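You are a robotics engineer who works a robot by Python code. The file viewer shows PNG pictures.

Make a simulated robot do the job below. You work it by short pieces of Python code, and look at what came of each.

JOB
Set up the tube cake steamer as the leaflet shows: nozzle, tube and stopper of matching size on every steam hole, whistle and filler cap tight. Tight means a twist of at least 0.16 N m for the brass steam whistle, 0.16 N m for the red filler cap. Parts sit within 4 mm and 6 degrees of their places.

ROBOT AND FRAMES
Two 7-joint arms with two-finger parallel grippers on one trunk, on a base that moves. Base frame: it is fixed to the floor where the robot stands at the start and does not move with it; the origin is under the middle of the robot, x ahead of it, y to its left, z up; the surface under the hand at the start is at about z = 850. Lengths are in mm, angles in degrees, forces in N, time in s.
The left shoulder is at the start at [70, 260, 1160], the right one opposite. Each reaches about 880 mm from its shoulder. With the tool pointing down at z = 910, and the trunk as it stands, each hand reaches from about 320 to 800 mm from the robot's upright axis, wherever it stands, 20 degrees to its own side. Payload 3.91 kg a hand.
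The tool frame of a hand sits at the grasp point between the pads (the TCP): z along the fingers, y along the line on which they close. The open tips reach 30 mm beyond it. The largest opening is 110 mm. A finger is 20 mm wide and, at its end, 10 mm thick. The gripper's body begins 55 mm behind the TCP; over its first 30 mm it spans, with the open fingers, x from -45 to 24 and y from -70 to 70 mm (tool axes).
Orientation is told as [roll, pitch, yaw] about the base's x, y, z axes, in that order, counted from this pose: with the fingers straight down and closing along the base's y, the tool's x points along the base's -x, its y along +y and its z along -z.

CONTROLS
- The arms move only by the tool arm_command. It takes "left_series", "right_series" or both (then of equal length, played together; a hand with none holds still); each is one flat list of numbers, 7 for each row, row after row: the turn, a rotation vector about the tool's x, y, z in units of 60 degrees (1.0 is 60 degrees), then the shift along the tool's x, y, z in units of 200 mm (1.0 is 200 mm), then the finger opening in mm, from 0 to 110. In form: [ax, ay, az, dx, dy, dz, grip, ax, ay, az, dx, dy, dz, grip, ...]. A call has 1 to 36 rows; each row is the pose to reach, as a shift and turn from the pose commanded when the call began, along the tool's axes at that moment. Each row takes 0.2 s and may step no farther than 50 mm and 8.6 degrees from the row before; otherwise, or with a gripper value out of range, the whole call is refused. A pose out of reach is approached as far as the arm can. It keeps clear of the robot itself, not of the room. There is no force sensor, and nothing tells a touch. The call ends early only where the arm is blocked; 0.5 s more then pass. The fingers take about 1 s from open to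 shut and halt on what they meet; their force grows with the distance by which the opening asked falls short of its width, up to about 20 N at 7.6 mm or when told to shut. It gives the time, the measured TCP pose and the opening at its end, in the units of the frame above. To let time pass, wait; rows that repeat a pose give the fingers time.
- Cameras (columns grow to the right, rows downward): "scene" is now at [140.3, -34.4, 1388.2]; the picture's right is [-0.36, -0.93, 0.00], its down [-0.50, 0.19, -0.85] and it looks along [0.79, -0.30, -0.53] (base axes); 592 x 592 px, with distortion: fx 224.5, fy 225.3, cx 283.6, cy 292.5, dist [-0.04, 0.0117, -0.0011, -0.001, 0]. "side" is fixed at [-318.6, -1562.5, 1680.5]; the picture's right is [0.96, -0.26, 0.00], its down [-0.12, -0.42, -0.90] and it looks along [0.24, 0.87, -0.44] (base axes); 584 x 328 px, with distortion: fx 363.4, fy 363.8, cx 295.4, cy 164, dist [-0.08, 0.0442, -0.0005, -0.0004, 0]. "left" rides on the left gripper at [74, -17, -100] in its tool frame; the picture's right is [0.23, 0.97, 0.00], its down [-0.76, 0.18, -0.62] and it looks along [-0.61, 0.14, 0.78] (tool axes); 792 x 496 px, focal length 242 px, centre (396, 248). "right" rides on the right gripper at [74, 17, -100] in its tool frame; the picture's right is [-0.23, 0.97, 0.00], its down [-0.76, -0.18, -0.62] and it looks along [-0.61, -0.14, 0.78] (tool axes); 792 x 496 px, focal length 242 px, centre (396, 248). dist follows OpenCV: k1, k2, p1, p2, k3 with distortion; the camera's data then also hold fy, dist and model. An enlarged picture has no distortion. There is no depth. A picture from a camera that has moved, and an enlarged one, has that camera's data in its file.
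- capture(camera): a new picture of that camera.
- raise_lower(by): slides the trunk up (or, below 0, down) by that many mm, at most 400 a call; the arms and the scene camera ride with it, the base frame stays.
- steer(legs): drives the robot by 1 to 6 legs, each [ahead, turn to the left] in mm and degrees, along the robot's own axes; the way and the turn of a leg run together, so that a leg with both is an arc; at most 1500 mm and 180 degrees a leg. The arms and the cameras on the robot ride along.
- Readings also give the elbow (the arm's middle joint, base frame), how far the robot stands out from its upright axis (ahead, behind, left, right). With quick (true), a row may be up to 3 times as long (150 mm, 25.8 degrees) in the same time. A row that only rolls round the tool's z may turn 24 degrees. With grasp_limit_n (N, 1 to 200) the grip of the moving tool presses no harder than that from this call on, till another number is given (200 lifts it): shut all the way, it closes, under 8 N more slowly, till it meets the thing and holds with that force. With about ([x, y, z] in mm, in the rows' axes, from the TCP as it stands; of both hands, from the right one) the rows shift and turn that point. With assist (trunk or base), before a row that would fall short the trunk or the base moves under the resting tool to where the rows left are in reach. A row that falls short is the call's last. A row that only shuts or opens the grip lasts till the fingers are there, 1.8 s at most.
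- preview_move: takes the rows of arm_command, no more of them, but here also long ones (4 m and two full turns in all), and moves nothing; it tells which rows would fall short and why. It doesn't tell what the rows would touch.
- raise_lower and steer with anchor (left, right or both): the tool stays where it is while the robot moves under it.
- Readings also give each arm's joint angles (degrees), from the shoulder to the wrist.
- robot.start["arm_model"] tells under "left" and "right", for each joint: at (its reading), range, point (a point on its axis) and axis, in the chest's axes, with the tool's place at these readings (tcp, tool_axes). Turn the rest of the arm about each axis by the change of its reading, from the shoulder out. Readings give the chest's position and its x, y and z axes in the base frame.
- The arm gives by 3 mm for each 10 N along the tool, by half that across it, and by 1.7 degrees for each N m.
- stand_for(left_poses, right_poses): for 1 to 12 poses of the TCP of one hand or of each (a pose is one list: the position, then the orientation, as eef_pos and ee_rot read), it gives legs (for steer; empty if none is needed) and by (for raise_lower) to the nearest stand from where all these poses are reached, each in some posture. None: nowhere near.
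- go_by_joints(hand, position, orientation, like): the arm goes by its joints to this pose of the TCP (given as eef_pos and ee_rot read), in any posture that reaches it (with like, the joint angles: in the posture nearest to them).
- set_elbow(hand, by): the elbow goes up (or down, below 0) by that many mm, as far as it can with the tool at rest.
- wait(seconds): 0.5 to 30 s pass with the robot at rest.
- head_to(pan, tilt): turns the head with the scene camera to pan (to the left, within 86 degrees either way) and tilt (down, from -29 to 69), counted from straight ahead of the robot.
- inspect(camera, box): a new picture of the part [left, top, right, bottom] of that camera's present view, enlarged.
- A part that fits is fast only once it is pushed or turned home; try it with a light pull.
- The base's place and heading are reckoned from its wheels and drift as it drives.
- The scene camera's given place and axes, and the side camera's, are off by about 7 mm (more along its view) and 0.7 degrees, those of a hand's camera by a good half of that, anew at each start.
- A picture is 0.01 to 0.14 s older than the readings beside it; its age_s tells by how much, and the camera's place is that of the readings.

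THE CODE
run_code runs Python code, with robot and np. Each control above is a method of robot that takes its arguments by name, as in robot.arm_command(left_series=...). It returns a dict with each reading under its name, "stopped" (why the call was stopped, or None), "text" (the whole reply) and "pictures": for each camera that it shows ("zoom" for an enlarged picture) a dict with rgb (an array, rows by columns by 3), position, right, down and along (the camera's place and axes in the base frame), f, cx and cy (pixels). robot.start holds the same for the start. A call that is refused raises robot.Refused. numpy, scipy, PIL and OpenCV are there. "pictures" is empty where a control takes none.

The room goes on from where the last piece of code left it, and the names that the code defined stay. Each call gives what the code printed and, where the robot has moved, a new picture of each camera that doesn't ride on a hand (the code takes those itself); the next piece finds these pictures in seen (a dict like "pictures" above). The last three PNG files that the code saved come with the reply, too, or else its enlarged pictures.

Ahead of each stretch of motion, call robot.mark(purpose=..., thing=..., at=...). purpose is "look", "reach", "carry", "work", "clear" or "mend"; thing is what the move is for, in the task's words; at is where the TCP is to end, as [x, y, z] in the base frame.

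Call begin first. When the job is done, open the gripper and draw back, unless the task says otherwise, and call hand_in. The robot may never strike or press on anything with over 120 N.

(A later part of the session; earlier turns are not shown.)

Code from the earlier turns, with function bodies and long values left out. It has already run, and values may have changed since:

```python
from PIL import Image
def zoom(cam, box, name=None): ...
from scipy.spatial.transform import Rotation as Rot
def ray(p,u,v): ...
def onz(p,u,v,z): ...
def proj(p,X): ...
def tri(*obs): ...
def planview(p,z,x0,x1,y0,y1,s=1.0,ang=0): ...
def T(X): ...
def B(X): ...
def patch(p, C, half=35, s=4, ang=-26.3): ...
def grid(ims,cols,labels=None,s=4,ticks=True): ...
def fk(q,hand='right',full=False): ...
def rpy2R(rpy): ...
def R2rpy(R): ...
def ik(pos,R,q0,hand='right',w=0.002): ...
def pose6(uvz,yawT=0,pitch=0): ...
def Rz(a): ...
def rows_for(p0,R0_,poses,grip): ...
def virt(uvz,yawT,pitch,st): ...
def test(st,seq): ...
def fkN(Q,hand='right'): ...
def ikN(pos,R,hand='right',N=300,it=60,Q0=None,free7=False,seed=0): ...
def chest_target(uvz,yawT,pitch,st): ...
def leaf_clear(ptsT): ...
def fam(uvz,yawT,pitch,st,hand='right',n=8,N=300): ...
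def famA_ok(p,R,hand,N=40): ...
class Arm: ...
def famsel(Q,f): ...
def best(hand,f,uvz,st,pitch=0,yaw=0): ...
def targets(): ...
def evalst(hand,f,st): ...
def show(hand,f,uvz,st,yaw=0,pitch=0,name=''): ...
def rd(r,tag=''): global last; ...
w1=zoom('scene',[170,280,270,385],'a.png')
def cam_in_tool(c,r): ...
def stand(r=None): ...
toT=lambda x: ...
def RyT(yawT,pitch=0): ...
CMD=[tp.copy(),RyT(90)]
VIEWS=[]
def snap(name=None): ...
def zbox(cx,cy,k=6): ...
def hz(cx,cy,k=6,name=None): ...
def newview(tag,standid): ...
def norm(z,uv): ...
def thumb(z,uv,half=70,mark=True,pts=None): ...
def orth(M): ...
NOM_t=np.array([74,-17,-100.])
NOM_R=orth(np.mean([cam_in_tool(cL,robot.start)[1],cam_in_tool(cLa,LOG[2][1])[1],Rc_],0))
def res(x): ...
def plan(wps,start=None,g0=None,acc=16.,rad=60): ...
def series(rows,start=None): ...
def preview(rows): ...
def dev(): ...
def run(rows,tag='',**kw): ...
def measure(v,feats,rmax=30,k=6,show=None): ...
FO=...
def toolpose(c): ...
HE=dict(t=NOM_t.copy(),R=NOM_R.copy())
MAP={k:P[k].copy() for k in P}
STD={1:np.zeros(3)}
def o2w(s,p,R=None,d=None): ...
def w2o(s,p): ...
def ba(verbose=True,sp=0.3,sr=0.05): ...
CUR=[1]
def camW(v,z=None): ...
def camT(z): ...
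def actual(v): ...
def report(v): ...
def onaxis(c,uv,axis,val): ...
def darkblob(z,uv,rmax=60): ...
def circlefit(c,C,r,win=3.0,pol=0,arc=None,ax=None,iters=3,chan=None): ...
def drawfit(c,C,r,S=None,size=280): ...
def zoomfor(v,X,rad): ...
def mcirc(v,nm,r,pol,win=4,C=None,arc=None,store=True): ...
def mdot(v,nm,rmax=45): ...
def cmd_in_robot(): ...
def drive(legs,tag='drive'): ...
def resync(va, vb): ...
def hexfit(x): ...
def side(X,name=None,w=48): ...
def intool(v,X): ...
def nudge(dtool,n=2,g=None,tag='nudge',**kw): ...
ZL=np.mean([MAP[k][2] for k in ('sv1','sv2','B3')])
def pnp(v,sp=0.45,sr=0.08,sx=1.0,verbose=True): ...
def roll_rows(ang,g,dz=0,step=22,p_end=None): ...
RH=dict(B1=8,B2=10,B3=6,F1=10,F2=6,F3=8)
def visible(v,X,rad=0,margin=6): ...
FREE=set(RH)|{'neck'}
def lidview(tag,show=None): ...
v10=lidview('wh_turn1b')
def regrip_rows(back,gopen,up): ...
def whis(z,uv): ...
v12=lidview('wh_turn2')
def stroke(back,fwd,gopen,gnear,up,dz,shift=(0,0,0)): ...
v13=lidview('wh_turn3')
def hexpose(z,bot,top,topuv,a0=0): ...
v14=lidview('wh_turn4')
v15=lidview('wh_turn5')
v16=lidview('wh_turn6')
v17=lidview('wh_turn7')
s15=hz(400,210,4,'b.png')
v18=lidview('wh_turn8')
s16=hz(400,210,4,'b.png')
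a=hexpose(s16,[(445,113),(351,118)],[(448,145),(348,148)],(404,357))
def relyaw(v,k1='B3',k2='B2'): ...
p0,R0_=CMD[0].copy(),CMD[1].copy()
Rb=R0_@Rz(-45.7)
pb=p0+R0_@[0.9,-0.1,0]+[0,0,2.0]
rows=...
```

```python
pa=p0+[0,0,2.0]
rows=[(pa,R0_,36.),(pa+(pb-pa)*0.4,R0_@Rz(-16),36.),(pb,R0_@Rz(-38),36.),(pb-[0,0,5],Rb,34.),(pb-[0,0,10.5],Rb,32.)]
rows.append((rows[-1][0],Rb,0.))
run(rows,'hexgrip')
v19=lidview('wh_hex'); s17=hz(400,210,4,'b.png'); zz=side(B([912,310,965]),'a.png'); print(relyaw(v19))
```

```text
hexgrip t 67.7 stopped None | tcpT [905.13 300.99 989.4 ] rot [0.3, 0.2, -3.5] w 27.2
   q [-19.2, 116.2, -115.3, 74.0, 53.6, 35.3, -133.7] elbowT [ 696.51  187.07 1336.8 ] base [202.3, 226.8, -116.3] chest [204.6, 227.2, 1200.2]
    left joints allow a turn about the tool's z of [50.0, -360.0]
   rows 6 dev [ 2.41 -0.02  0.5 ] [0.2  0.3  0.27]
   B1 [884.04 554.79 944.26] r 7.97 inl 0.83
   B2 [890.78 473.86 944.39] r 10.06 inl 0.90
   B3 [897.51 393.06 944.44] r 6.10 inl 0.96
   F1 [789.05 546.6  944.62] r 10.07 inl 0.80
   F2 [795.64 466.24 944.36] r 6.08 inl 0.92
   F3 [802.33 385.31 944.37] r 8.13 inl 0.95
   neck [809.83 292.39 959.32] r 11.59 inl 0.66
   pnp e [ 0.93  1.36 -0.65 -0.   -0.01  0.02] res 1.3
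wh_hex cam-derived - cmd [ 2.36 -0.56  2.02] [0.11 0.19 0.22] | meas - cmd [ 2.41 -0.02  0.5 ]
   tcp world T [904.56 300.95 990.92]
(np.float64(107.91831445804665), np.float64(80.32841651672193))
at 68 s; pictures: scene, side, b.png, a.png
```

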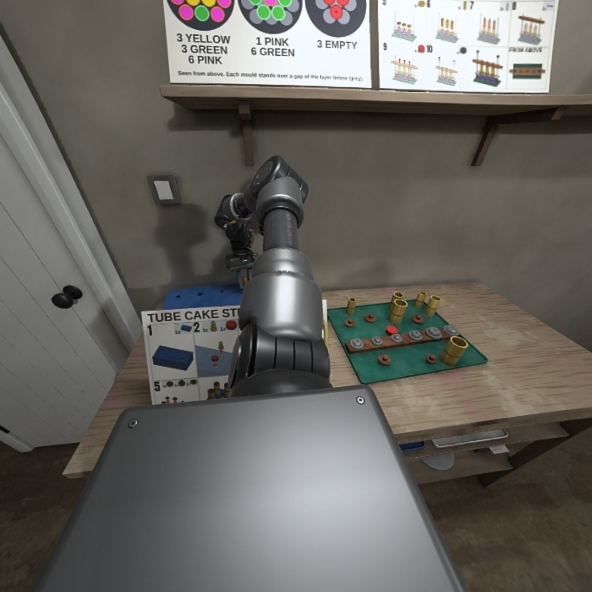

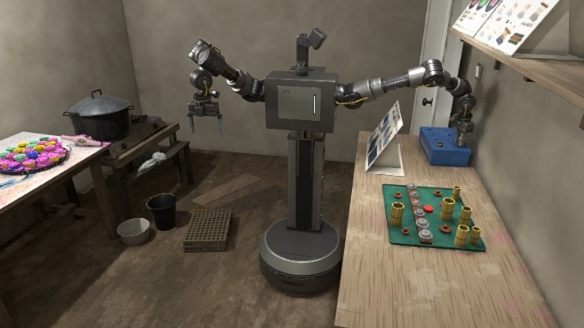

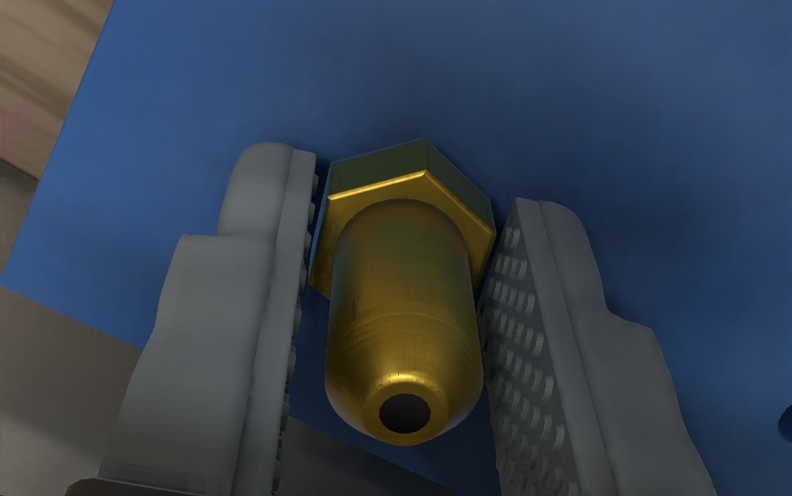

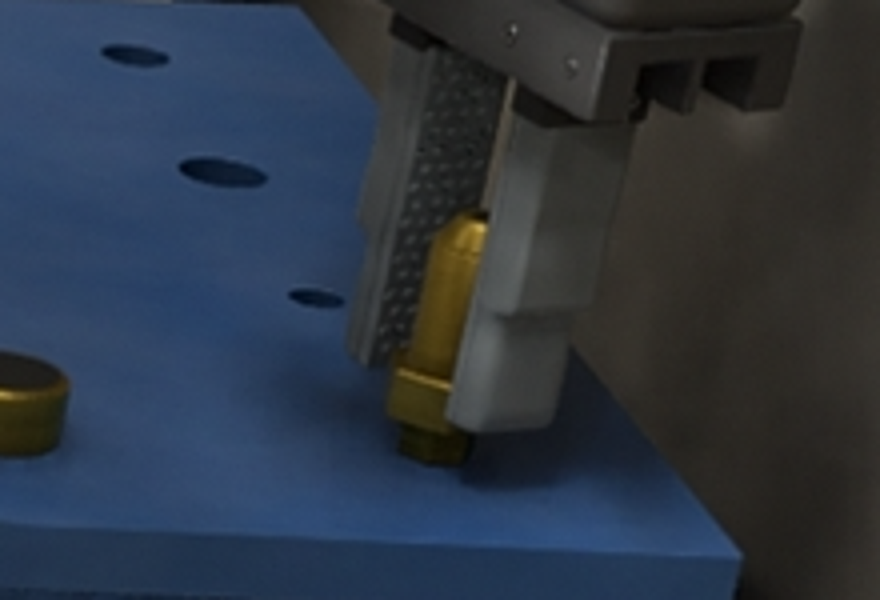

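```python
a0=hexpose(s17,[(424,139),(490,199),(331,163)],[(426,172),(496,236),(328,197)],(405,413)); print(a0)
rows=[(CMD[0],CMD[1]@Rz(a),0.) for a in (4,10,16,21,25)]
run(rows,'hexturn')
v20=lidview('wh_hexturn'); s18=hz(400,210,4,'b.png'); zz=side(B([912,310,965]),'a.png'); print(relyaw(v20), 'expected free',62.14+45.7-25)
```

```text
(array([ 0.42, -0.16, 33.64,  0.64]), np.float64(0.39))
hexturn t 69.1 stopped None | tcpT [904.91 301.22 989.4 ] rot [0.4, 0.1, -28.7] w 24.9
   q [-24.6, 114.8, -116.0, 72.5, 59.9, 32.4, -155.1] elbowT [ 698.71  179.01 1329.7 ] base [202.3, 226.8, -116.3] chest [204.6, 227.1, 1200.2]
    left joints allow a turn about the tool's z of [30.0, -360.0]
   rows 5 dev [2.19 0.21 0.5 ] [0.4  0.08 0.08]
   B1 [884.36 556.06 944.26] r 8.04 inl 0.92
   B2 [890.87 474.74 944.39] r 10.10 inl 0.93
   B3 [897.41 393.83 944.44] r 6.09 inl 0.94
   F3 [802.52 386.24 944.37] r 8.10 inl 0.68
   pnp e [ 0.39  0.41 -0.22 -0.09  0.03  0.05] res 0.8
wh_hexturn cam-derived - cmd [ 1.87 -0.36  1.83] [0.4  0.12 0.19] | meas - cmd [2.19 0.21 0.5 ]
   tcp world T [904.07 301.14 990.73]
(np.float64(82.79475247298875), np.float64(79.68434300403541)) expected free 82.84
at 69 s; pictures: scene, side, b.png, a.png
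```

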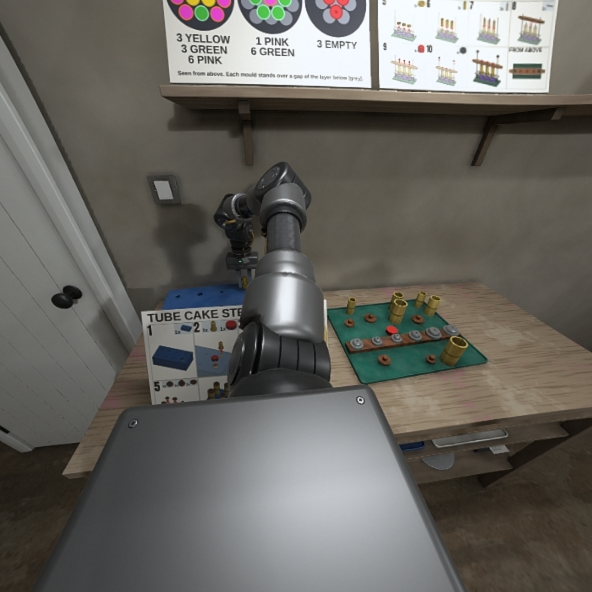

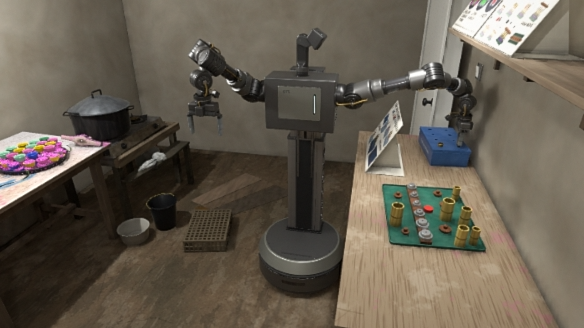

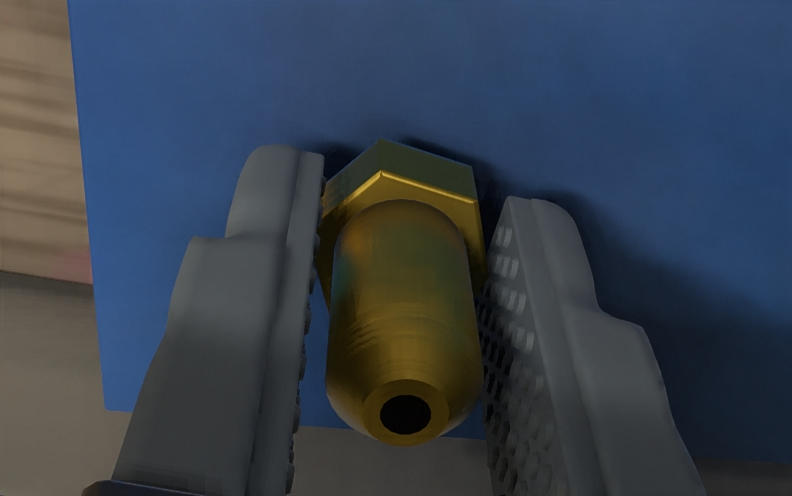

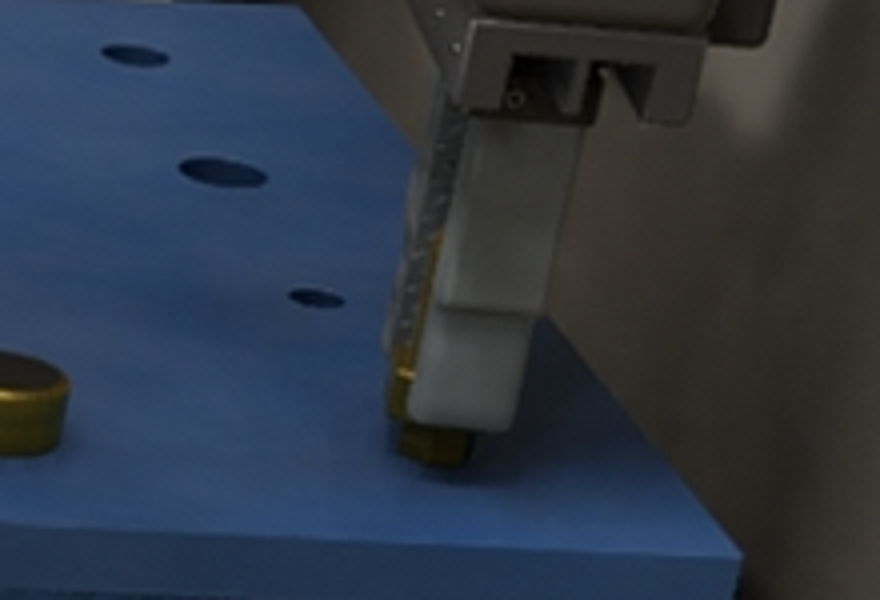

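```python
a1=hexpose(s18,[(380,140),(472,166)],[(381,171),(477,201)],(405,413)); print(a1)
rows=[(CMD[0],CMD[1]@Rz(a),0.) for a in (4,9,13,16)]
run(rows,'hexturn2')
v21=lidview('wh_hexturn2'); s19=hz(400,210,4,'b.png'); zz=side(B([912,310,965]),'a.png'); print(relyaw(v21), 'expected free',62.14+45.7-41)
```

```text
(array([  0.11,   0.06,  33.99, -25.74]), np.float64(0.44))
hexturn2 t 70.2 stopped None | tcpT [905.   301.49 989.3 ] rot [0.2, 0.0, -43.9] w 23.8
   q [-27.3, 113.7, -116.7, 71.5, 63.7, 30.4, -168.3] elbowT [ 699.83  178.78 1319.  ] base [202.3, 226.8, -116.3] chest [204.4, 226.1, 1200.1]
    left joints allow a turn about the tool's z of [10.0, -360.0]
   rows 4 dev [2.28 0.47 0.4 ] [ 0.19 -0.06  0.88]
   B2 [891.33 475.46 944.39] r 10.13 inl 0.94
   B3 [897.9  394.54 944.44] r 6.13 inl 0.99
   pnp e [-0.29 -0.03 -0.4  -0.05  0.03  0.04] res 0.4
wh_hexturn2 cam-derived - cmd [2.03 0.05 1.31] [ 0.33 -0.19  0.89] | meas - cmd [2.28 0.47 0.4 ]
   tcp world T [904.24 301.55 990.21]
(np.float64(67.55644128582425), np.float64(80.0359699591198)) expected free 66.84
at 70 s; pictures: scene, side, b.png, a.png
```

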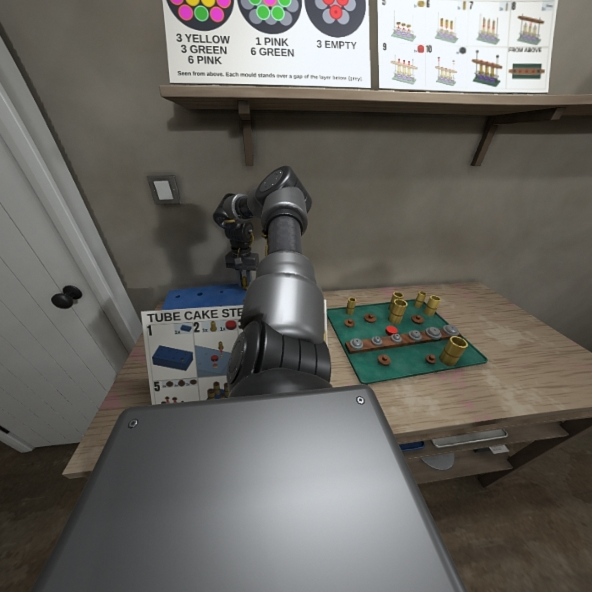

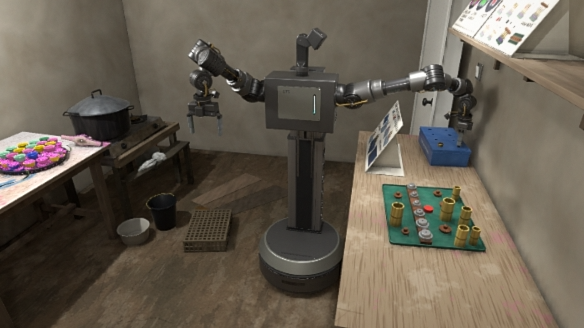

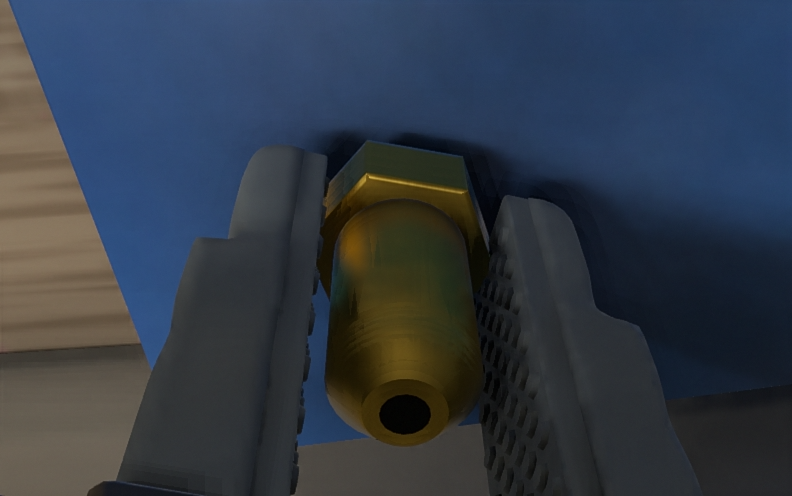

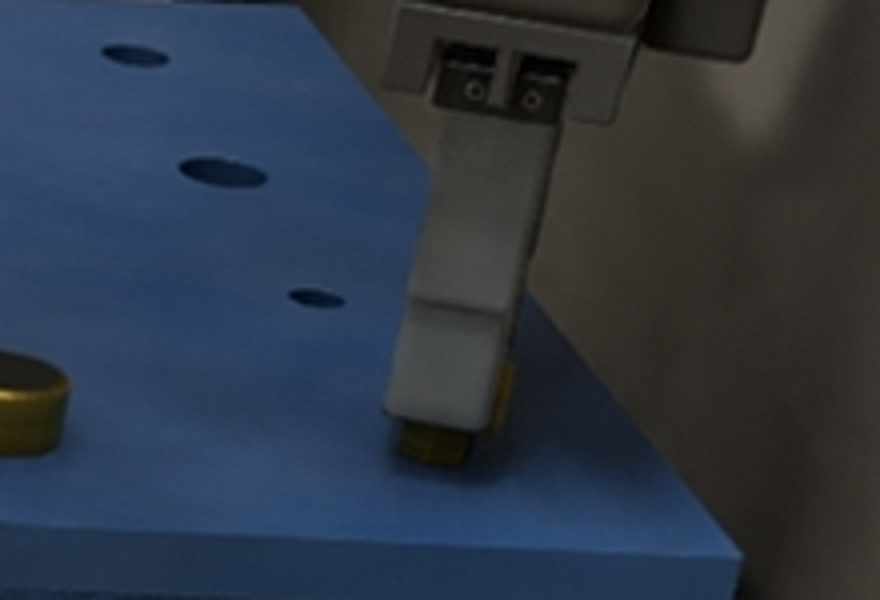

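```python
a2=hexpose(s19,[(367,141),(463,157)],[(367,174),(467,192)],(405,413)); print(a2)
w4=zoom('scene',[335,285,475,390],'a.png')
for k in ('nM1','nS1','sM1','sM2','nM2','nL1','sL1','sL2','sS1','sS2'): print(k,proj(w4,MAP[k]),proj(w1,MAP[k]))
```

```text
(array([  0.45,  -0.11,  33.55, -33.27]), np.float64(0.35))
nM1 [ 89.96 295.83] [190.52 311.7 ]
nS1 [173.76 286.17] [313.04 273.21]
sM1 [ 59.65 209.7 ] [198.88 200.67]
sM2 [207.98 360.29] [333.82 361.87]
nM2 [337.18 265.34] [533.92 200.68]
nL1 [416.06 255.8 ] [634.07 168.46]
sL1 [144.41 191.24] [326.82 152.39]
sL2 [348.08 198.35] [586.96 111.17]
sS1 [408.02 365.96] [588.82 309.36]
sS2 [523.21 318.42] [741.36 219.12]
at 70 s; pictures: a.png
```

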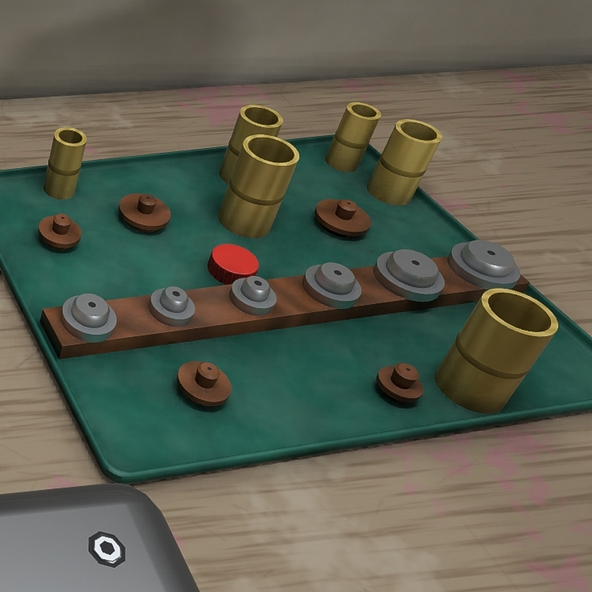

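```python
MAP['cap']=B([705,-207.5,871.])
def O(X,z=None):
    X=w2o(CUR[0],X)
    if z is not None: X[2]=z
    return X
def yawT(R=None): return R2rpy(CMD[1] if R is None else R)[2]+26.3
print(yawT())
capo=O(MAP['cap'])
robot.mark(purpose='clear',thing='brass steam whistle',at=[float(x) for x in CMD[0]+[0,0,60]])
rows=[(CMD[0],CMD[1],40.)]+plan([dict(p=CMD[0]+[0,0,62],g=42,v=30,r=18),dict(p=B([860,230,1050]),R=RyT(0),g=46),dict(p=B([790,20,1040]),R=RyT(80),g=50),dict(p=capo*[1,1,0]+[0,0,1000],R=RyT(165),g=52),dict(p=capo*[1,1,0]+[0,0,940],R=RyT(180),g=52,v=35)],g0=40)
print(len(rows),preview(rows))
```

```text
-18.475414905877326
32 left hand would fall short: row 28, 29, 30, 31, 32 (row 28: joint 2, 7 at its end (1 is at the shoulder); short by 6.0 mm and 155.0 degrees; another posture of the arm reaches the last pose; with assist the robot looks for a place from which the rows are in reach)
at 70 s; pictures: scene, side
```

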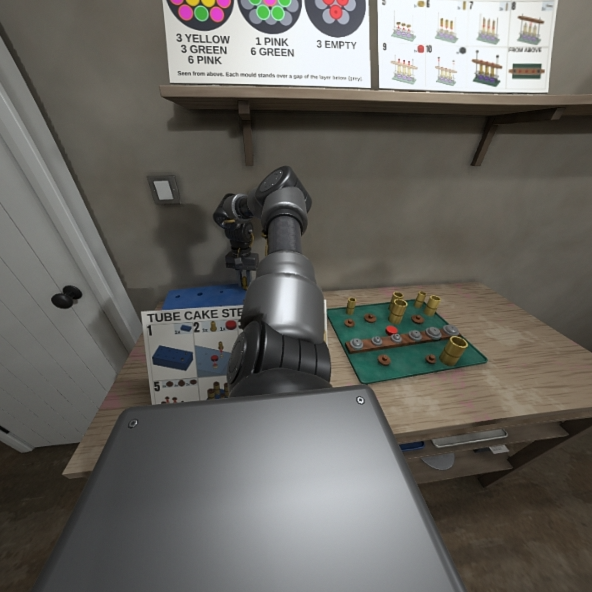

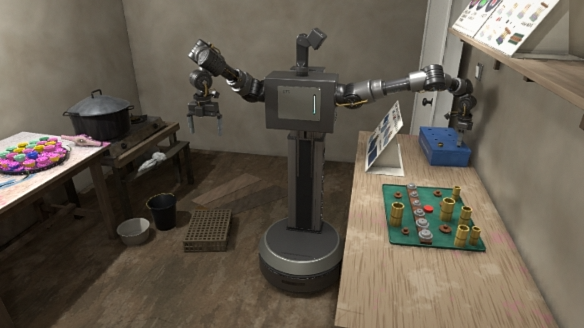

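```python
def rows_for(p0,R0_,poses,grip):
    out=[]; prev=np.zeros(3)
    for i,(p,R) in enumerate(poses):
        g=grip[i] if np.ndim(grip) else grip
        rv=np.degrees(Rot.from_matrix(R0_.T@R).as_rotvec()); a=np.linalg.norm(rv)
        if a>1e-6: rv=min([rv*(1+360*k/a) for k in (-2,-1,0,1)],key=lambda x:np.linalg.norm(x-prev))
        prev=rv; out+=[*(rv/60),*(R0_.T@(p-p0)/200),g]
    return [float(x) for x in out]
t=preview(rows); print(t)
if t.startswith('every'):
    robot.mark(purpose='clear',thing='brass steam whistle',at=[float(x) for x in CMD[0]+[0,0,60]])
    run(rows[:1],'open') if False else None
    robot.mark(purpose='reach',thing='red filler cap',at=[float(capo[0]),float(capo[1]),887.])
    run(rows,'cap hover')
    v22=newview('cap_hover',CUR[0]); Image.fromarray(v22['rgb']).save('a.png'); report(v22)
```

```text
every row is in reach
cap hover t 77.3 stopped None | tcpT [ 709.43 -211.01  937.9 ] rot [-0.3, -0.3, 153.7] w 51.8
   q [-53.5, 134.6, 0.1, 76.5, -32.0, 36.7, 30.9] elbowT [ 612.11   -9.14 1332.6 ] base [202.3, 226.8, -116.3] chest [204.4, 226.8, 1198.8]
    left joints allow a turn about the tool's z of [220.0, -160.0]
   rows 32 dev [ 4.06 -3.08 -2.1 ] [ 0.3  0.3 -0. ]
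cap_hover cam-derived - cmd [ 2.4  -3.4  -0.38] [0.35 0.25 0.1 ] | meas - cmd [ 4.06 -3.08 -2.1 ]
at 77 s; pictures: scene, side, a.png
```

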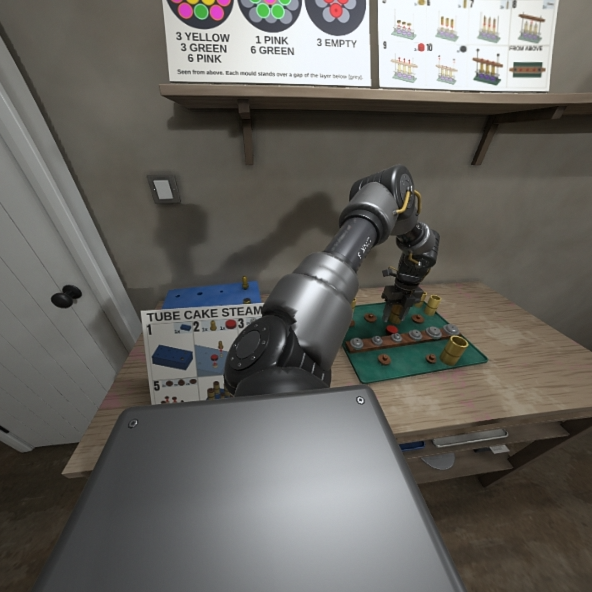

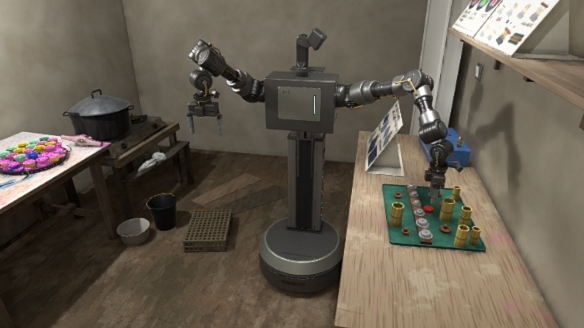

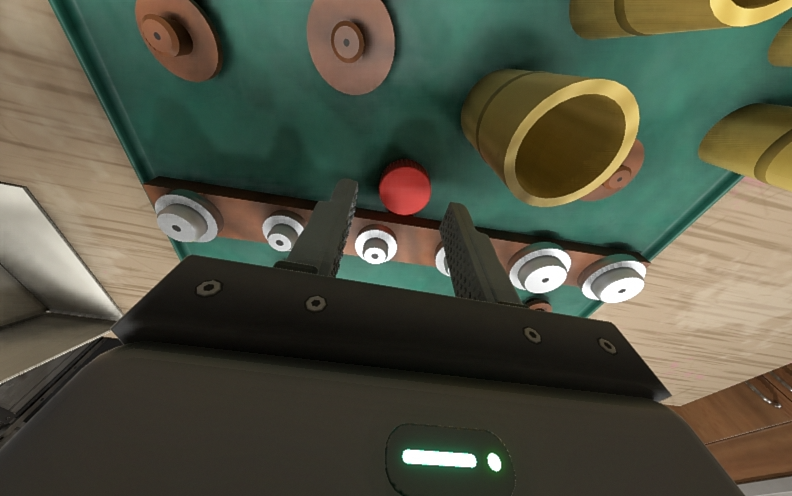

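```python
MAP['nS2']=B([656,-196,892.]); MAP['nL2']=B([668,-411,892.])
measure(v22,dict(nM1=(176,229),nS1=(280,240),nS2=(374,255),nL1=(545,280),nL2=(622,291),sM1=(157,36),sL1=(347,42),sL2=(620,178)),show='a.png')
ims=[mcirc(v22,'tL1',19,1,5),mcirc(v22,'cap',18.5,0,5)]
grid(ims,2,ticks=False).save('b.png')
ba([k for k in MAP if k[0] in 'nstc'],sp=0.45,sr=0.08)
zc=hz(404,190,6,'c.png')
```

```text
tL1 [ 761.97 -253.38  936.68] r 19.02 inl 0.19
   cap [ 703.23 -213.69  871.  ] r 19.95 inl 0.33
cost 82.5 HE [-7.1  -0.65  2.37  0.49 -0.42  0.04] sd [0.41 0.28 0.71 0.11 0.1  0.1 ] finger [-0.16  0.2   0.23]
   nL1 [ 664.77 -339.98  894.25] [0.72 0.57 1.02]
   nL2 [ 667.71 -413.01  893.14] [10.16  7.81  7.27]
   nM1 [648.09 -53.67 892.76] [0.36 0.47 0.98]
   nM2 [ 659.81 -268.36  892.  ] [3.   2.96 7.93]
   nS1 [ 652.09 -125.58  892.81] [0.35 0.46 0.94]
   nS2 [ 654.23 -197.73  890.9 ] [6.27 2.52 7.82]
   neck [810.04 294.3  958.68] [4.23 2.29 0.78]
   sL1 [ 778.35 -161.69  885.39] [0.49 0.71 1.22]
   sL2 [ 750.8  -340.29  885.62] [0.67 0.6  1.03]
   sM1 [760.08 -72.08 883.4 ] [0.51 0.59 1.04]
   sM2 [ 584.53 -121.64  883.43] [0.38 0.43 1.08]
   sS1 [ 565.99 -268.23  881.45] [5.44 4.09 7.8 ]
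   sS2 [ 598.49 -387.09  882.54] [6.24 0.72 7.84]
   stud [905.53 302.12 965.13] [4.24 3.57 7.97]
   sv1 [910.15 295.53 944.94] [4.19 2.4  1.16]
   sv2 [902.04 295.09 943.54] [4.19 2.39 1.16]
   tL1 [ 765.19 -253.46  936.19] [0.72 2.28 7.98]
   tL2 [ 563.46 -328.23  939.72] [8.1  3.13 7.67]
   tM1 [ 830.53 -283.93  924.75] [2.29 0.6  8.  ]
   tS1 [830.49 -93.89 916.69] [5.09 6.1  7.72]
   stand 2 [0.04 0.71 0.05] [4.35 2.27 0.13]
   wh_hex [ 0.6   0.79 -0.54  0.02 -0.02 -0.01] {'B1': 0.3, 'B2': 0.5, 'B3': 1.1, 'F1': 0.7, 'F2': 0.2, 'F3': 0.4, 'neck': 0.5}
   wh_hexturn [ 0.04 -0.16 -0.19 -0.07  0.03  0.01] {'B1': 0.5, 'B2': 0.3, 'B3': 0.3, 'F3': 0.1}
   wh_hexturn2 [-0.45 -0.5  -0.59 -0.05  0.02  0.01] {'B2': 0.1, 'B3': 0.3}
   cap_hover [ 5.27  3.   -0.33 -0.06  0.08  0.05] {'nM1': 0.2, 'nS1': 0.8, 'nS2': 0.0, 'nL1': 0.2, 'nL2': 0.1, 'sM1': 0.3, 'sL1': 0.3, 'sL2': 0.4}
at 77 s; pictures: a.png, b.png, c.png
```

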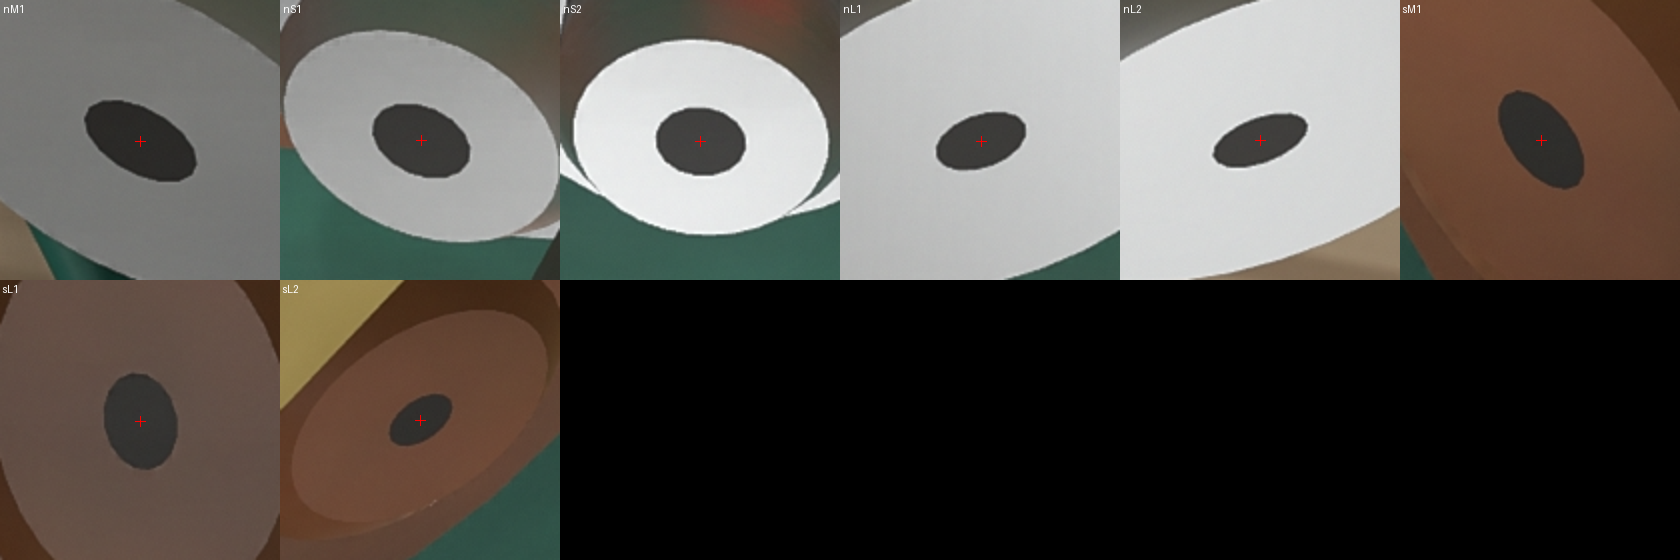

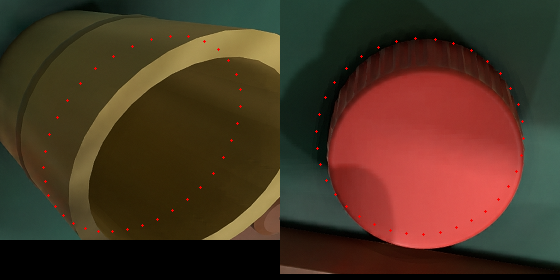

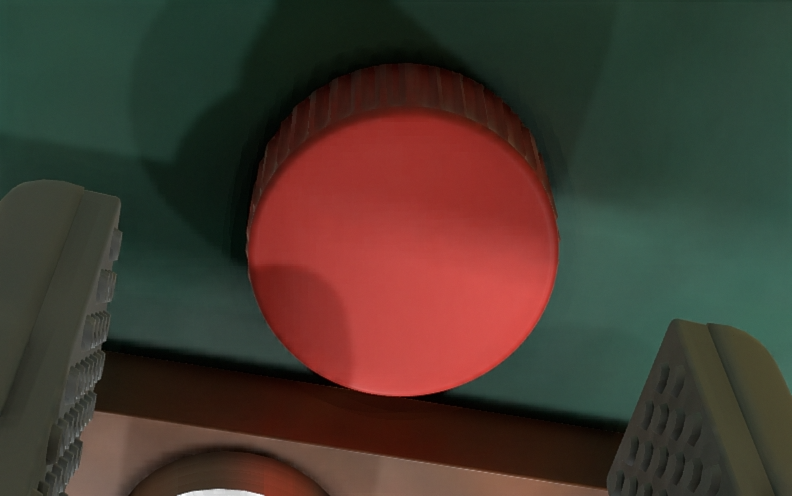

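```python
ZPRI={}
def ba(verbose=True,sp=0.5,sr=0.08,nlast=3):
    Vs=[v for v in VIEWS if v['obs'] and not v.get('skip')]
    names=sorted({k for v in Vs for k in v['obs']}); sids=sorted({v['stand'] for v in Vs}-{1})
    ni={k:9+3*i for i,k in enumerate(names)}; o=9+3*len(names); si={s:o+3*i for i,s in enumerate(sids)}; o+=3*len(sids)
    x=np.zeros(o+6*len(Vs)); x[:3]=HE['t']-NOM_t; x[3:6]=np.degrees(Rot.from_matrix(NOM_R.T@HE['R']).as_rotvec())
    for k in names: x[ni[k]:ni[k]+3]=MAP[k]
    for s in sids: x[si[s]:si[s]+3]=STD[s]
    TP=[toolpose(v['cam']) for v in Vs]; M0={k:MAP[k].copy() for k in names}
    def he(x): return NOM_t+x[:3], NOM_R@Rot.from_rotvec(np.radians(x[3:6])).as_matrix()
    blocks=[]
    def b0(x):
        t,R=he(x); out=[x[:3]/6,x[3:6]/0.5,x[6:9]/[0.4,0.3,0.4]]
        for (sx,sy),w,n in FO:
            Y=R.T@(np.array([sx*(10+x[6]),sy*(w/2+0.8+x[7]),30+x[8]])-t); out.append((Y[:2]/Y[2]-n)*1449/3.)
        return np.concatenate(out)
    blocks.append((b0,list(range(9)),0))
    for k in names:
        z0,sz=ZPRI.get(k,(M0[k][2],6))
        blocks.append((lambda x,k=k,z0=z0,sz=sz:(x[ni[k]:ni[k]+3]-[M0[k][0],M0[k][1],z0])/[200,200,sz],list(range(ni[k],ni[k]+3)),0))
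    for s in sids: blocks.append((lambda x,s=s:x[si[s]:si[s]+3]/[30,30,3],list(range(si[s],si[s]+3)),0))
    for i,v in enumerate(Vs):
        ks=list(v['obs']); s=v['stand']; n=np.array([v['obs'][k] for k in ks])
        def bv(x,i=i,ks=ks,s=s,n=n):
            t,R=he(x); e=x[o+6*i:o+6*i+6]
            p,Rt=o2w(s,TP[i][0]+e[:3],Rot.from_rotvec(np.radians(e[3:])).as_matrix()@TP[i][1],x[si[s]:si[s]+3] if s!=1 else np.zeros(3))
            Y=(np.array([x[ni[k]:ni[k]+3] for k in ks])-p-Rt@t)@(Rt@R)
            return np.r_[((Y[:,:2]/Y[:,2:]-n)*1449/0.8).ravel(),e/[sp,sp,sp,sr,sr,sr]]
        idx=list(range(6))+[j for k in ks for j in range(ni[k],ni[k]+3)]+list(range(o+6*i,o+6*i+6))+(list(range(si[s],si[s]+3)) if s!=1 else [])
        blocks.append((bv,idx,2*len(ks)))
    for it in range(7):
        Hh=np.zeros((len(x),len(x))); g=np.zeros(len(x)); cost=0
        for fn,idx,nr in blocks:
            r0=fn(x); J=np.zeros((len(r0),len(idx)))
            for j,q in enumerate(idx):
                x[q]+=1e-4; J[:,j]=(fn(x)-r0)/1e-4; x[q]-=1e-4
            w=np.ones(len(r0))
            if it>2: w[:nr]=1/(1+(r0[:nr]/3)**2)
            Hh[np.ix_(idx,idx)]+=J.T@(J*w[:,None]); g[idx]+=J.T@(w*r0); cost+=(w*r0**2).sum()
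        x=x-np.linalg.solve(Hh,g)
    sd=np.sqrt(np.diag(np.linalg.inv(Hh)))
    HE['t'],HE['R']=he(x)
    for k in names: MAP[k]=x[ni[k]:ni[k]+3].copy()
    for s in sids: STD[s]=x[si[s]:si[s]+3].copy()
    for i,v in enumerate(Vs): v['e']=x[o+6*i:o+6*i+6].copy()
    if verbose:
        print('cost',round(cost,1),'HE',x[:6],'sd',sd[:6],'finger',x[6:9])
        for k in names:
            if verbose is True or k in verbose: print('  ',k,T(MAP[k]),sd[ni[k]:ni[k]+3])
        for s in sids[-2:]: print('   stand',s,STD[s],sd[si[s]:si[s]+3])
        for v,(fn,idx,nr) in list(zip(Vs,blocks[-len(Vs):]))[-nlast:]:
            print('  ',v['tag'],v['e'],dict(zip(v['obs'],(np.linalg.norm(fn(x)[:nr].reshape(-1,2),axis=1)*0.8).round(1).tolist())))
for v in VIEWS:
    if v['tag'].startswith('wh_turn') and v['tag'] not in('wh_turn1','wh_turn8'): v['skip']=True
for k in RH: ZPRI[k]=(944.4,1.0)
ba()
ims=[mcirc(v22,'tL1',19,1,5,C=MAP['tL1']+[0,0,3]),mcirc(v22,'cap',18.5,0,3,C=onz(camW(v22,zc),403,252,872))]
grid(ims,2,ticks=False).save('b.png')
```

```text
cost 46.8 HE [-6.93 -0.64  2.49  0.35 -0.42 -0.04] sd [0.39 0.26 0.67 0.1  0.09 0.09] finger [-0.18  0.14  0.03]
   B1 [884.59 563.24 944.38] [1.66 1.98 0.8 ]
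   B2 [891.63 482.53 944.44] [1.35 1.43 0.63]
   B3 [898.65 401.88 944.54] [1.11 1.22 0.47]
   F1 [790.22 553.47 945.13] [1.52 2.13 0.81]
   F2 [796.79 474.75 944.07] [1.35 1.58 0.72]
   F3 [803.84 393.98 944.03] [1.24 1.22 0.68]
   nL1 [ 664.97 -339.26  893.5 ] [0.64 0.56 0.93]
   nL2 [ 668.91 -411.15  893.14] [8.4  6.5  5.99]
   nM1 [648.06 -53.14 893.62] [0.35 0.46 0.92]
   nM2 [ 660.03 -267.55  892.  ] [2.29 2.28 6.  ]
   nS1 [ 652.2  -124.68  893.45] [0.33 0.44 0.88]
   nS2 [ 654.24 -196.53  890.9 ] [4.85 1.95 6.  ]
   neck [811.8  301.22 958.99] [1.21 1.02 0.59]
   sL1 [ 778.17 -159.87  884.69] [0.46 0.61 1.07]
   sL2 [ 751.23 -339.34  884.56] [0.6  0.61 0.94]
   sM1 [759.66 -71.3  884.55] [0.47 0.55 0.97]
   sM2 [ 584.85 -120.91  884.26] [0.36 0.42 1.01]
   sS1 [ 566.17 -267.64  881.45] [4.2  3.18 6.  ]
   sS2 [ 599.31 -386.33  882.54] [4.79 0.68 6.  ]
   stud [907.06 309.54 965.13] [1.14 2.34 6.  ]
   sv1 [911.7  303.   945.02] [1.02 1.2  0.98]
   sv2 [903.59 302.52 943.62] [1.03 1.19 0.98]
   tL1 [ 765.4  -252.5   936.19] [0.6  1.77 6.  ]
   tL2 [ 564.02 -327.86  939.72] [6.35 2.48 6.  ]
   tM1 [ 830.85 -282.78  924.75] [1.76 0.6  6.  ]
   tS1 [830.45 -92.02 916.69] [3.99 4.81 6.  ]
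   wh [566.21 -37.99 903.11] [0.37 0.64 1.36]
   stand 2 [3.06 3.53 0.29] [1.6  0.93 0.12]
   wh_hexturn [ 0.2  -0.01 -0.04 -0.06  0.03  0.02] {'B1': 0.3, 'B2': 0.1, 'B3': 0.3, 'F3': 0.1}
   wh_hexturn2 [-0.42 -0.41 -0.25 -0.01  0.01  0.03] {'B2': 0.1, 'B3': 0.2}
   cap_hover [ 0.    0.   -0.53 -0.03  0.   -0.  ] {'nM1': 0.1, 'nS1': 0.3, 'nS2': 0.0, 'nL1': 0.0, 'nL2': 0.0, 'sM1': 0.0, 'sL1': 0.0, 'sL2': 0.0}
   tL1 [ 765.47 -256.28  939.19] r 19.37 inl 1.00
   cap [ 704.2  -208.53  872.  ] r 18.99 inl 0.67
at 77 s; pictures: b.png
```

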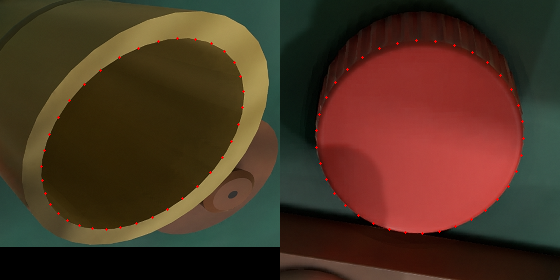

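```python
MAP['cap']=v22['fit']['cap'][0].copy(); ZPRI['cap']=(872,0.7); MAP['tL1'][2]=941.3
for k in MAP:
    if k[0]=='n' and k!='neck': ZPRI[k]=(893.5,0.6)
    if k[0]=='s' and k[1] in 'SML': ZPRI[k]=(884.5,0.6)
    if k[0]=='t': ZPRI[k]=({'S':917.5,'M':929.3,'L':941.3}[k[1]],1.5)
ba(['cap','tL1','nS2','nL2'],nlast=1)
def aim(v,Xw):
    """commanded position that should bring the real TCP to world point Xw (tracking offset of view v)"""
    return w2o(CUR[0],Xw)-(actual(v)[0]-v['cmd'][0])
tg=aim(v22,np.r_[MAP['cap'][:2],889.0]); print(T(tg),T(CMD[0]))
rows=plan([dict(p=tg+[0,0,25],g=50,v=25),dict(p=tg,g=48,v=16)],acc=12); rows.append((tg,rows[-1][1],0))
run(rows,'cap grasp')
v23=newview('cap_grip',CUR[0]); Image.fromarray(v23['rgb']).save('b.png'); report(v23); zc2=hz(400,205,4,'a.png')
```

```text
cost 47.1 HE [-6.94 -0.66  2.52  0.35 -0.41 -0.03] sd [0.31 0.24 0.46 0.09 0.09 0.09] finger [-0.18  0.14  0.03]
   cap [ 704.18 -208.47  872.  ] [0.54 0.47 0.7 ]
   nL2 [ 669.16 -410.53  893.5 ] [1.2  1.02 0.6 ]
   nS2 [ 656.48 -196.29  893.5 ] [0.65 0.47 0.6 ]
   tL1 [ 765.82 -254.14  942.03] [0.48 0.51 0.38]
   stand 2 [3.03 3.57 0.29] [1.52 0.91 0.11]
   cap_hover [ 0.    0.   -0.55 -0.03  0.   -0.  ] {'nM1': 0.1, 'nS1': 0.2, 'nS2': 0.0, 'nL1': 0.1, 'nL2': 0.0, 'sM1': 0.1, 'sL1': 0.0, 'sL2': 0.0, 'tL1': 0.0, 'cap': 0.0}
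[ 698.08 -212.76  889.93] [ 705.37 -207.93  940.  ]
cap grasp t 79.3 stopped None | tcpT [ 702.  -212.9  888.6] rot [-0.3, -0.3, 153.7] w 37.1
   q [-61.2, 133.9, 3.7, 75.1, -28.8, 33.2, 32.8] elbowT [ 610.78  -25.19 1298.4 ] base [202.3, 226.8, -116.3] chest [204.6, 227.1, 1198.9]
    left joints allow a turn about the tool's z of [220.0, -150.0]
   rows 6 dev [ 3.92 -0.14 -1.33] [ 0.3  0.3 -0. ]
cap_grip cam-derived - cmd [ 3.05 -1.26 -0.13] [0.25 0.29 0.14] | meas - cmd [ 3.92 -0.14 -1.33]
at 79 s; pictures: scene, side, b.png, a.png
```

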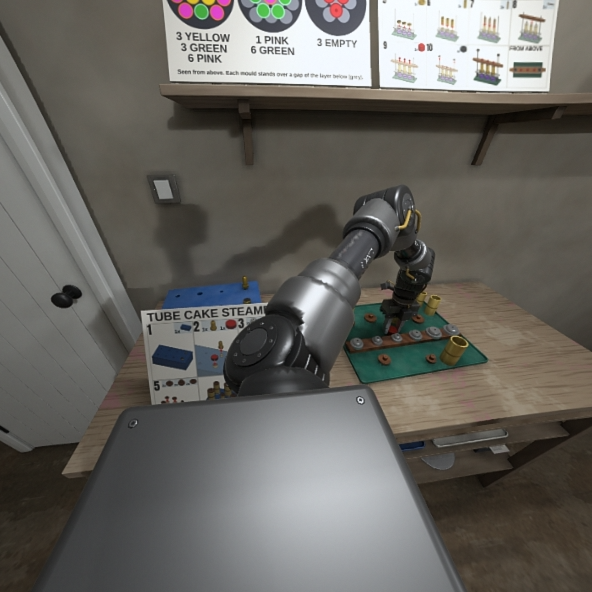

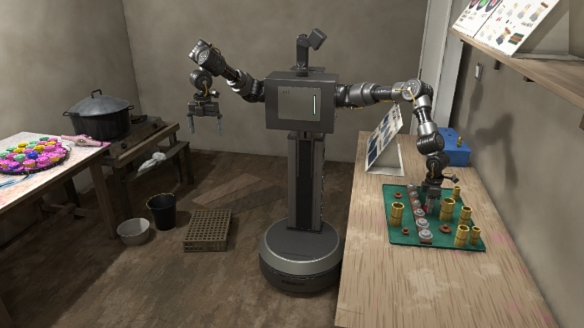

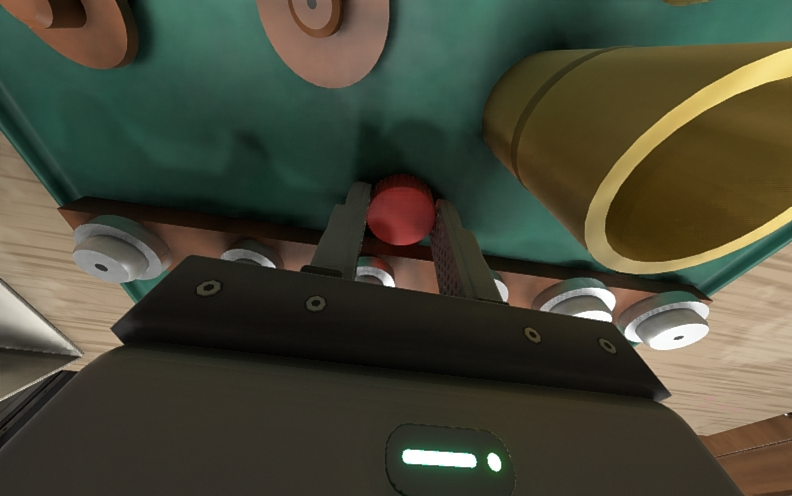

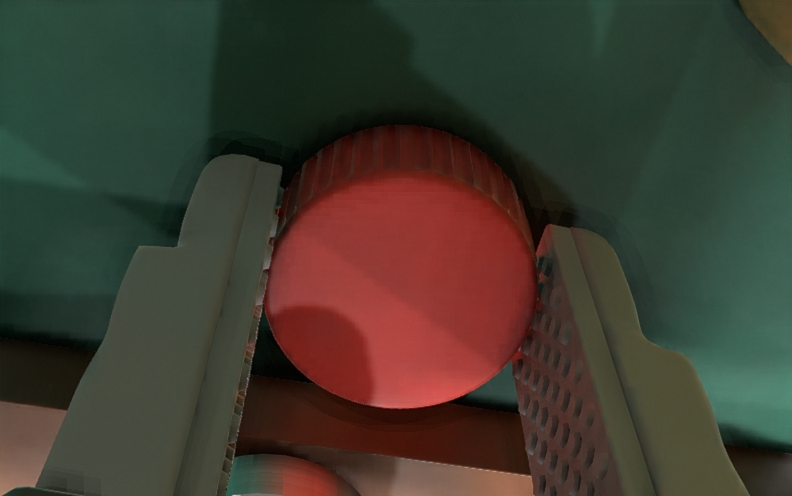

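```python
mdot(v23,'nM1'); mdot(v23,'nL2'); pnp(v23); h=actual(v23)[0][2]; print(h)
ct=camT(zc2)
f=circlefit(ct,[0,0,h-871.5],19,2,0,arc=[(110,250)]); print('top far',f[:3])
f=circlefit(ct,[0,0,h-856.3],19,2,0,arc=[(-60,60)]); print('bottom near',f[:3])
for uv,z in (((398,409),h-871.3),((404,125),h-856.5)): print(onaxis(ct,uv,2,z))
no=O(MAP['neck'])
robot.mark(purpose='carry',thing='red filler cap',at=[float(no[0]),float(no[1]),985.])
off=actual(v14)[0]-v14['cmd'][0]; off[2]=1.0
tg=np.r_[no[:2],1003.]-off
rows=plan([dict(p=CMD[0]+[0,0,100],g=0,v=40,r=35),dict(p=B([770,0,1035]),R=RyT(255)),dict(p=tg+[0,0,35],R=RyT(335),r=30),dict(p=tg,R=RyT(345),v=20)],g0=0)
t=preview(rows); print(len(rows),t)
if t.startswith('every'):
    run(rows,'neck hover')
    FREE.discard('neck')
    v24=lidview('neck_hover'); Image.fromarray(v24['rgb']).save('b.png'); zc3=hz(400,205,4,'a.png')
```

```text
nM1 off px [ 4.42 -4.65]
   nL2 off px [ 5.92 -3.83]
   pnp e [-0.32  0.44  0.22  0.02 -0.   -0.04] res 0.1
890.0111961276449
top far (array([-0.66,  0.06, 18.51]), np.float64(19.096281093791752), np.float64(0.9787234042553191))
bottom near (array([-1.  ,  0.13, 33.71]), np.float64(19.462805647819714), np.float64(1.0))
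[-19.47   4.24  18.71]
[18.1  -3.85 33.51]
28 every row is in reach
neck hover t 85.3 stopped None | tcpT [ 812.29  292.26 1002.2 ] rot [0.2, 0.2, -40.9] w 37.1
   q [51.6, 136.5, -86.3, 100.5, -61.1, 22.0, 136.2] elbowT [ 627.78  419.81 1358.5 ] base [202.3, 226.8, -116.3] chest [204.3, 226.4, 1198.2]
    left joints allow a turn about the tool's z of [330.0, -40.0]
   rows 28 dev [ 2.65 -0.77  0.2 ] [0.24 0.14 0.4 ]
   B1 [886.73 563.92 944.38] r 8.07 inl 0.86
   B2 [893.98 482.91 944.45] r 10.13 inl 0.90
   B3 [901.25 401.82 944.55] r 6.09 inl 0.95
   F2 [798.88 474.55 944.08] r 6.08 inl 0.97
   F3 [806.25 393.46 944.05] r 8.17 inl 0.98
   pnp e [-1.78  1.73 -0.31 -0.01  0.1  -0.17] res 1.1
neck_hover cam-derived - cmd [ 1.16 -1.29  1.86] [0.17 0.1  0.24] | meas - cmd [ 2.65 -0.77  0.2 ]
   tcp world T [ 811.93  299.97 1003.86]
at 85 s; pictures: scene, side, b.png, a.png
```

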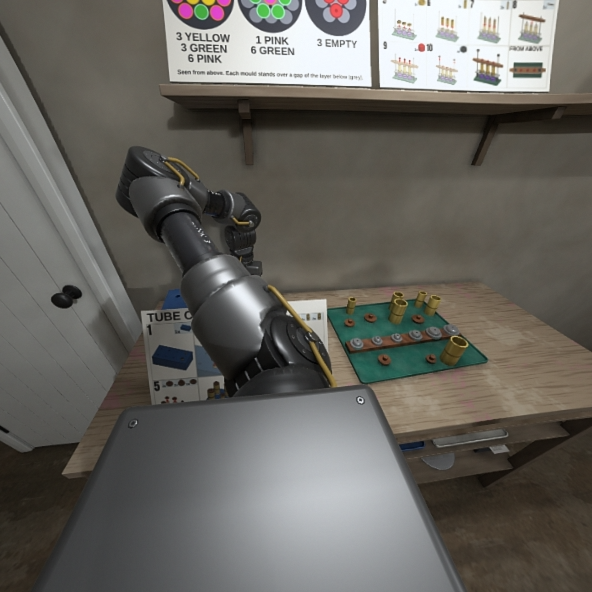

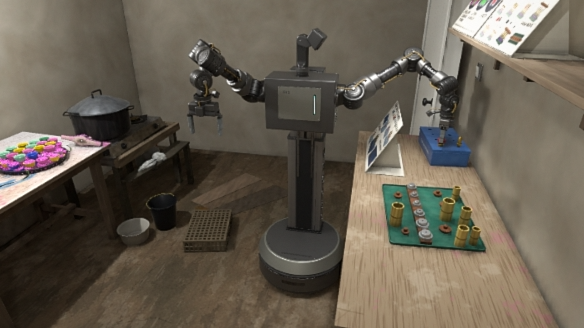

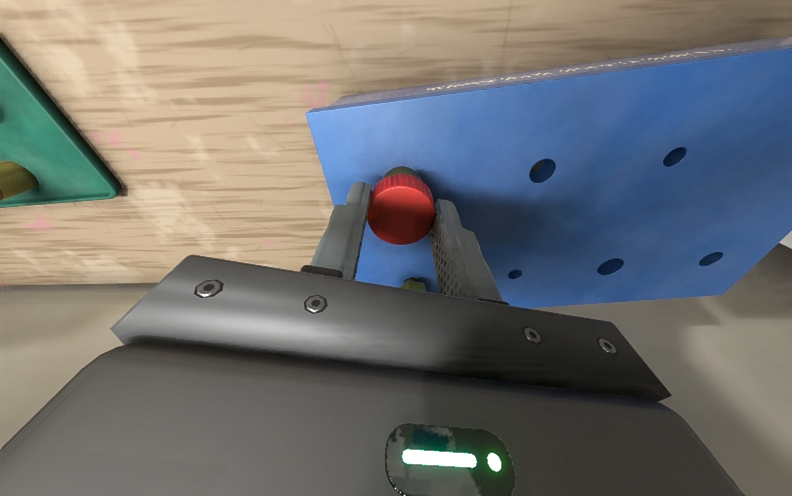

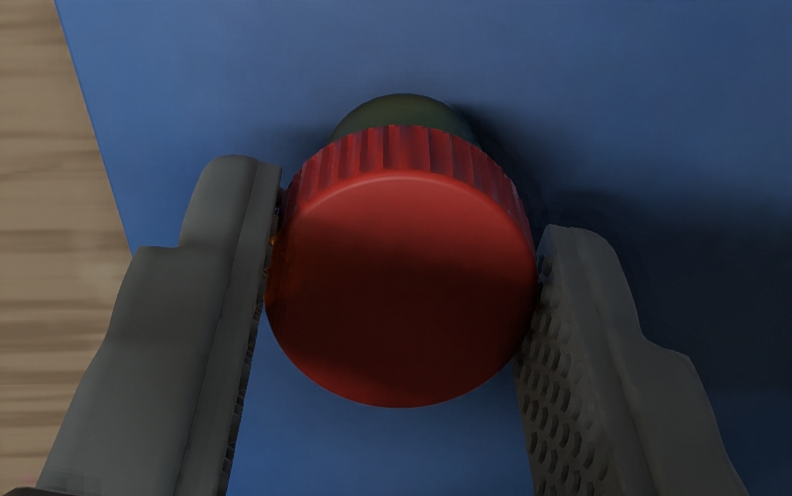

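```python
pnp(v24,sp=2,sr=0.1); print('neck in tool',intool(v24,MAP['neck']))
c=camW(v24,zc3); ax=np.degrees(np.arctan2(*(CMD[1][:,0])[[1,0]]))
f=circlefit(c,np.r_[MAP['neck'][:2],944.6],14.5,2,0,arc=[(ax-55,ax+35)]); print('neck base',intool(v24,f[0]),f[1:3])
ct=camT(zc3)
f=circlefit(ct,[0,0,18.5],19,2,0,arc=[(110,250)]); print('top far',f[:3])
f=circlefit(ct,[0,0,33.7],19,2,0,arc=[(-60,60)]); print('bottom near',f[:3])
zz=side(B([820,304,965]),'a.png')
```

```text
pnp e [-1.92  1.84 -0.34 -0.03  0.06 -0.21] res 1.0
neck in tool [ 0.22  1.12 44.81]
neck base [-0.04  0.69 59.23] (np.float64(13.998782773933478), np.float64(0.7333333333333333))
top far (array([-0.59,  0.07, 18.5 ]), np.float64(18.933627498441922), np.float64(1.0))
bottom near (array([-1.01,  0.18, 33.7 ]), np.float64(19.49965519963966), np.float64(0.975609756097561))
at 85 s; pictures: a.png
```

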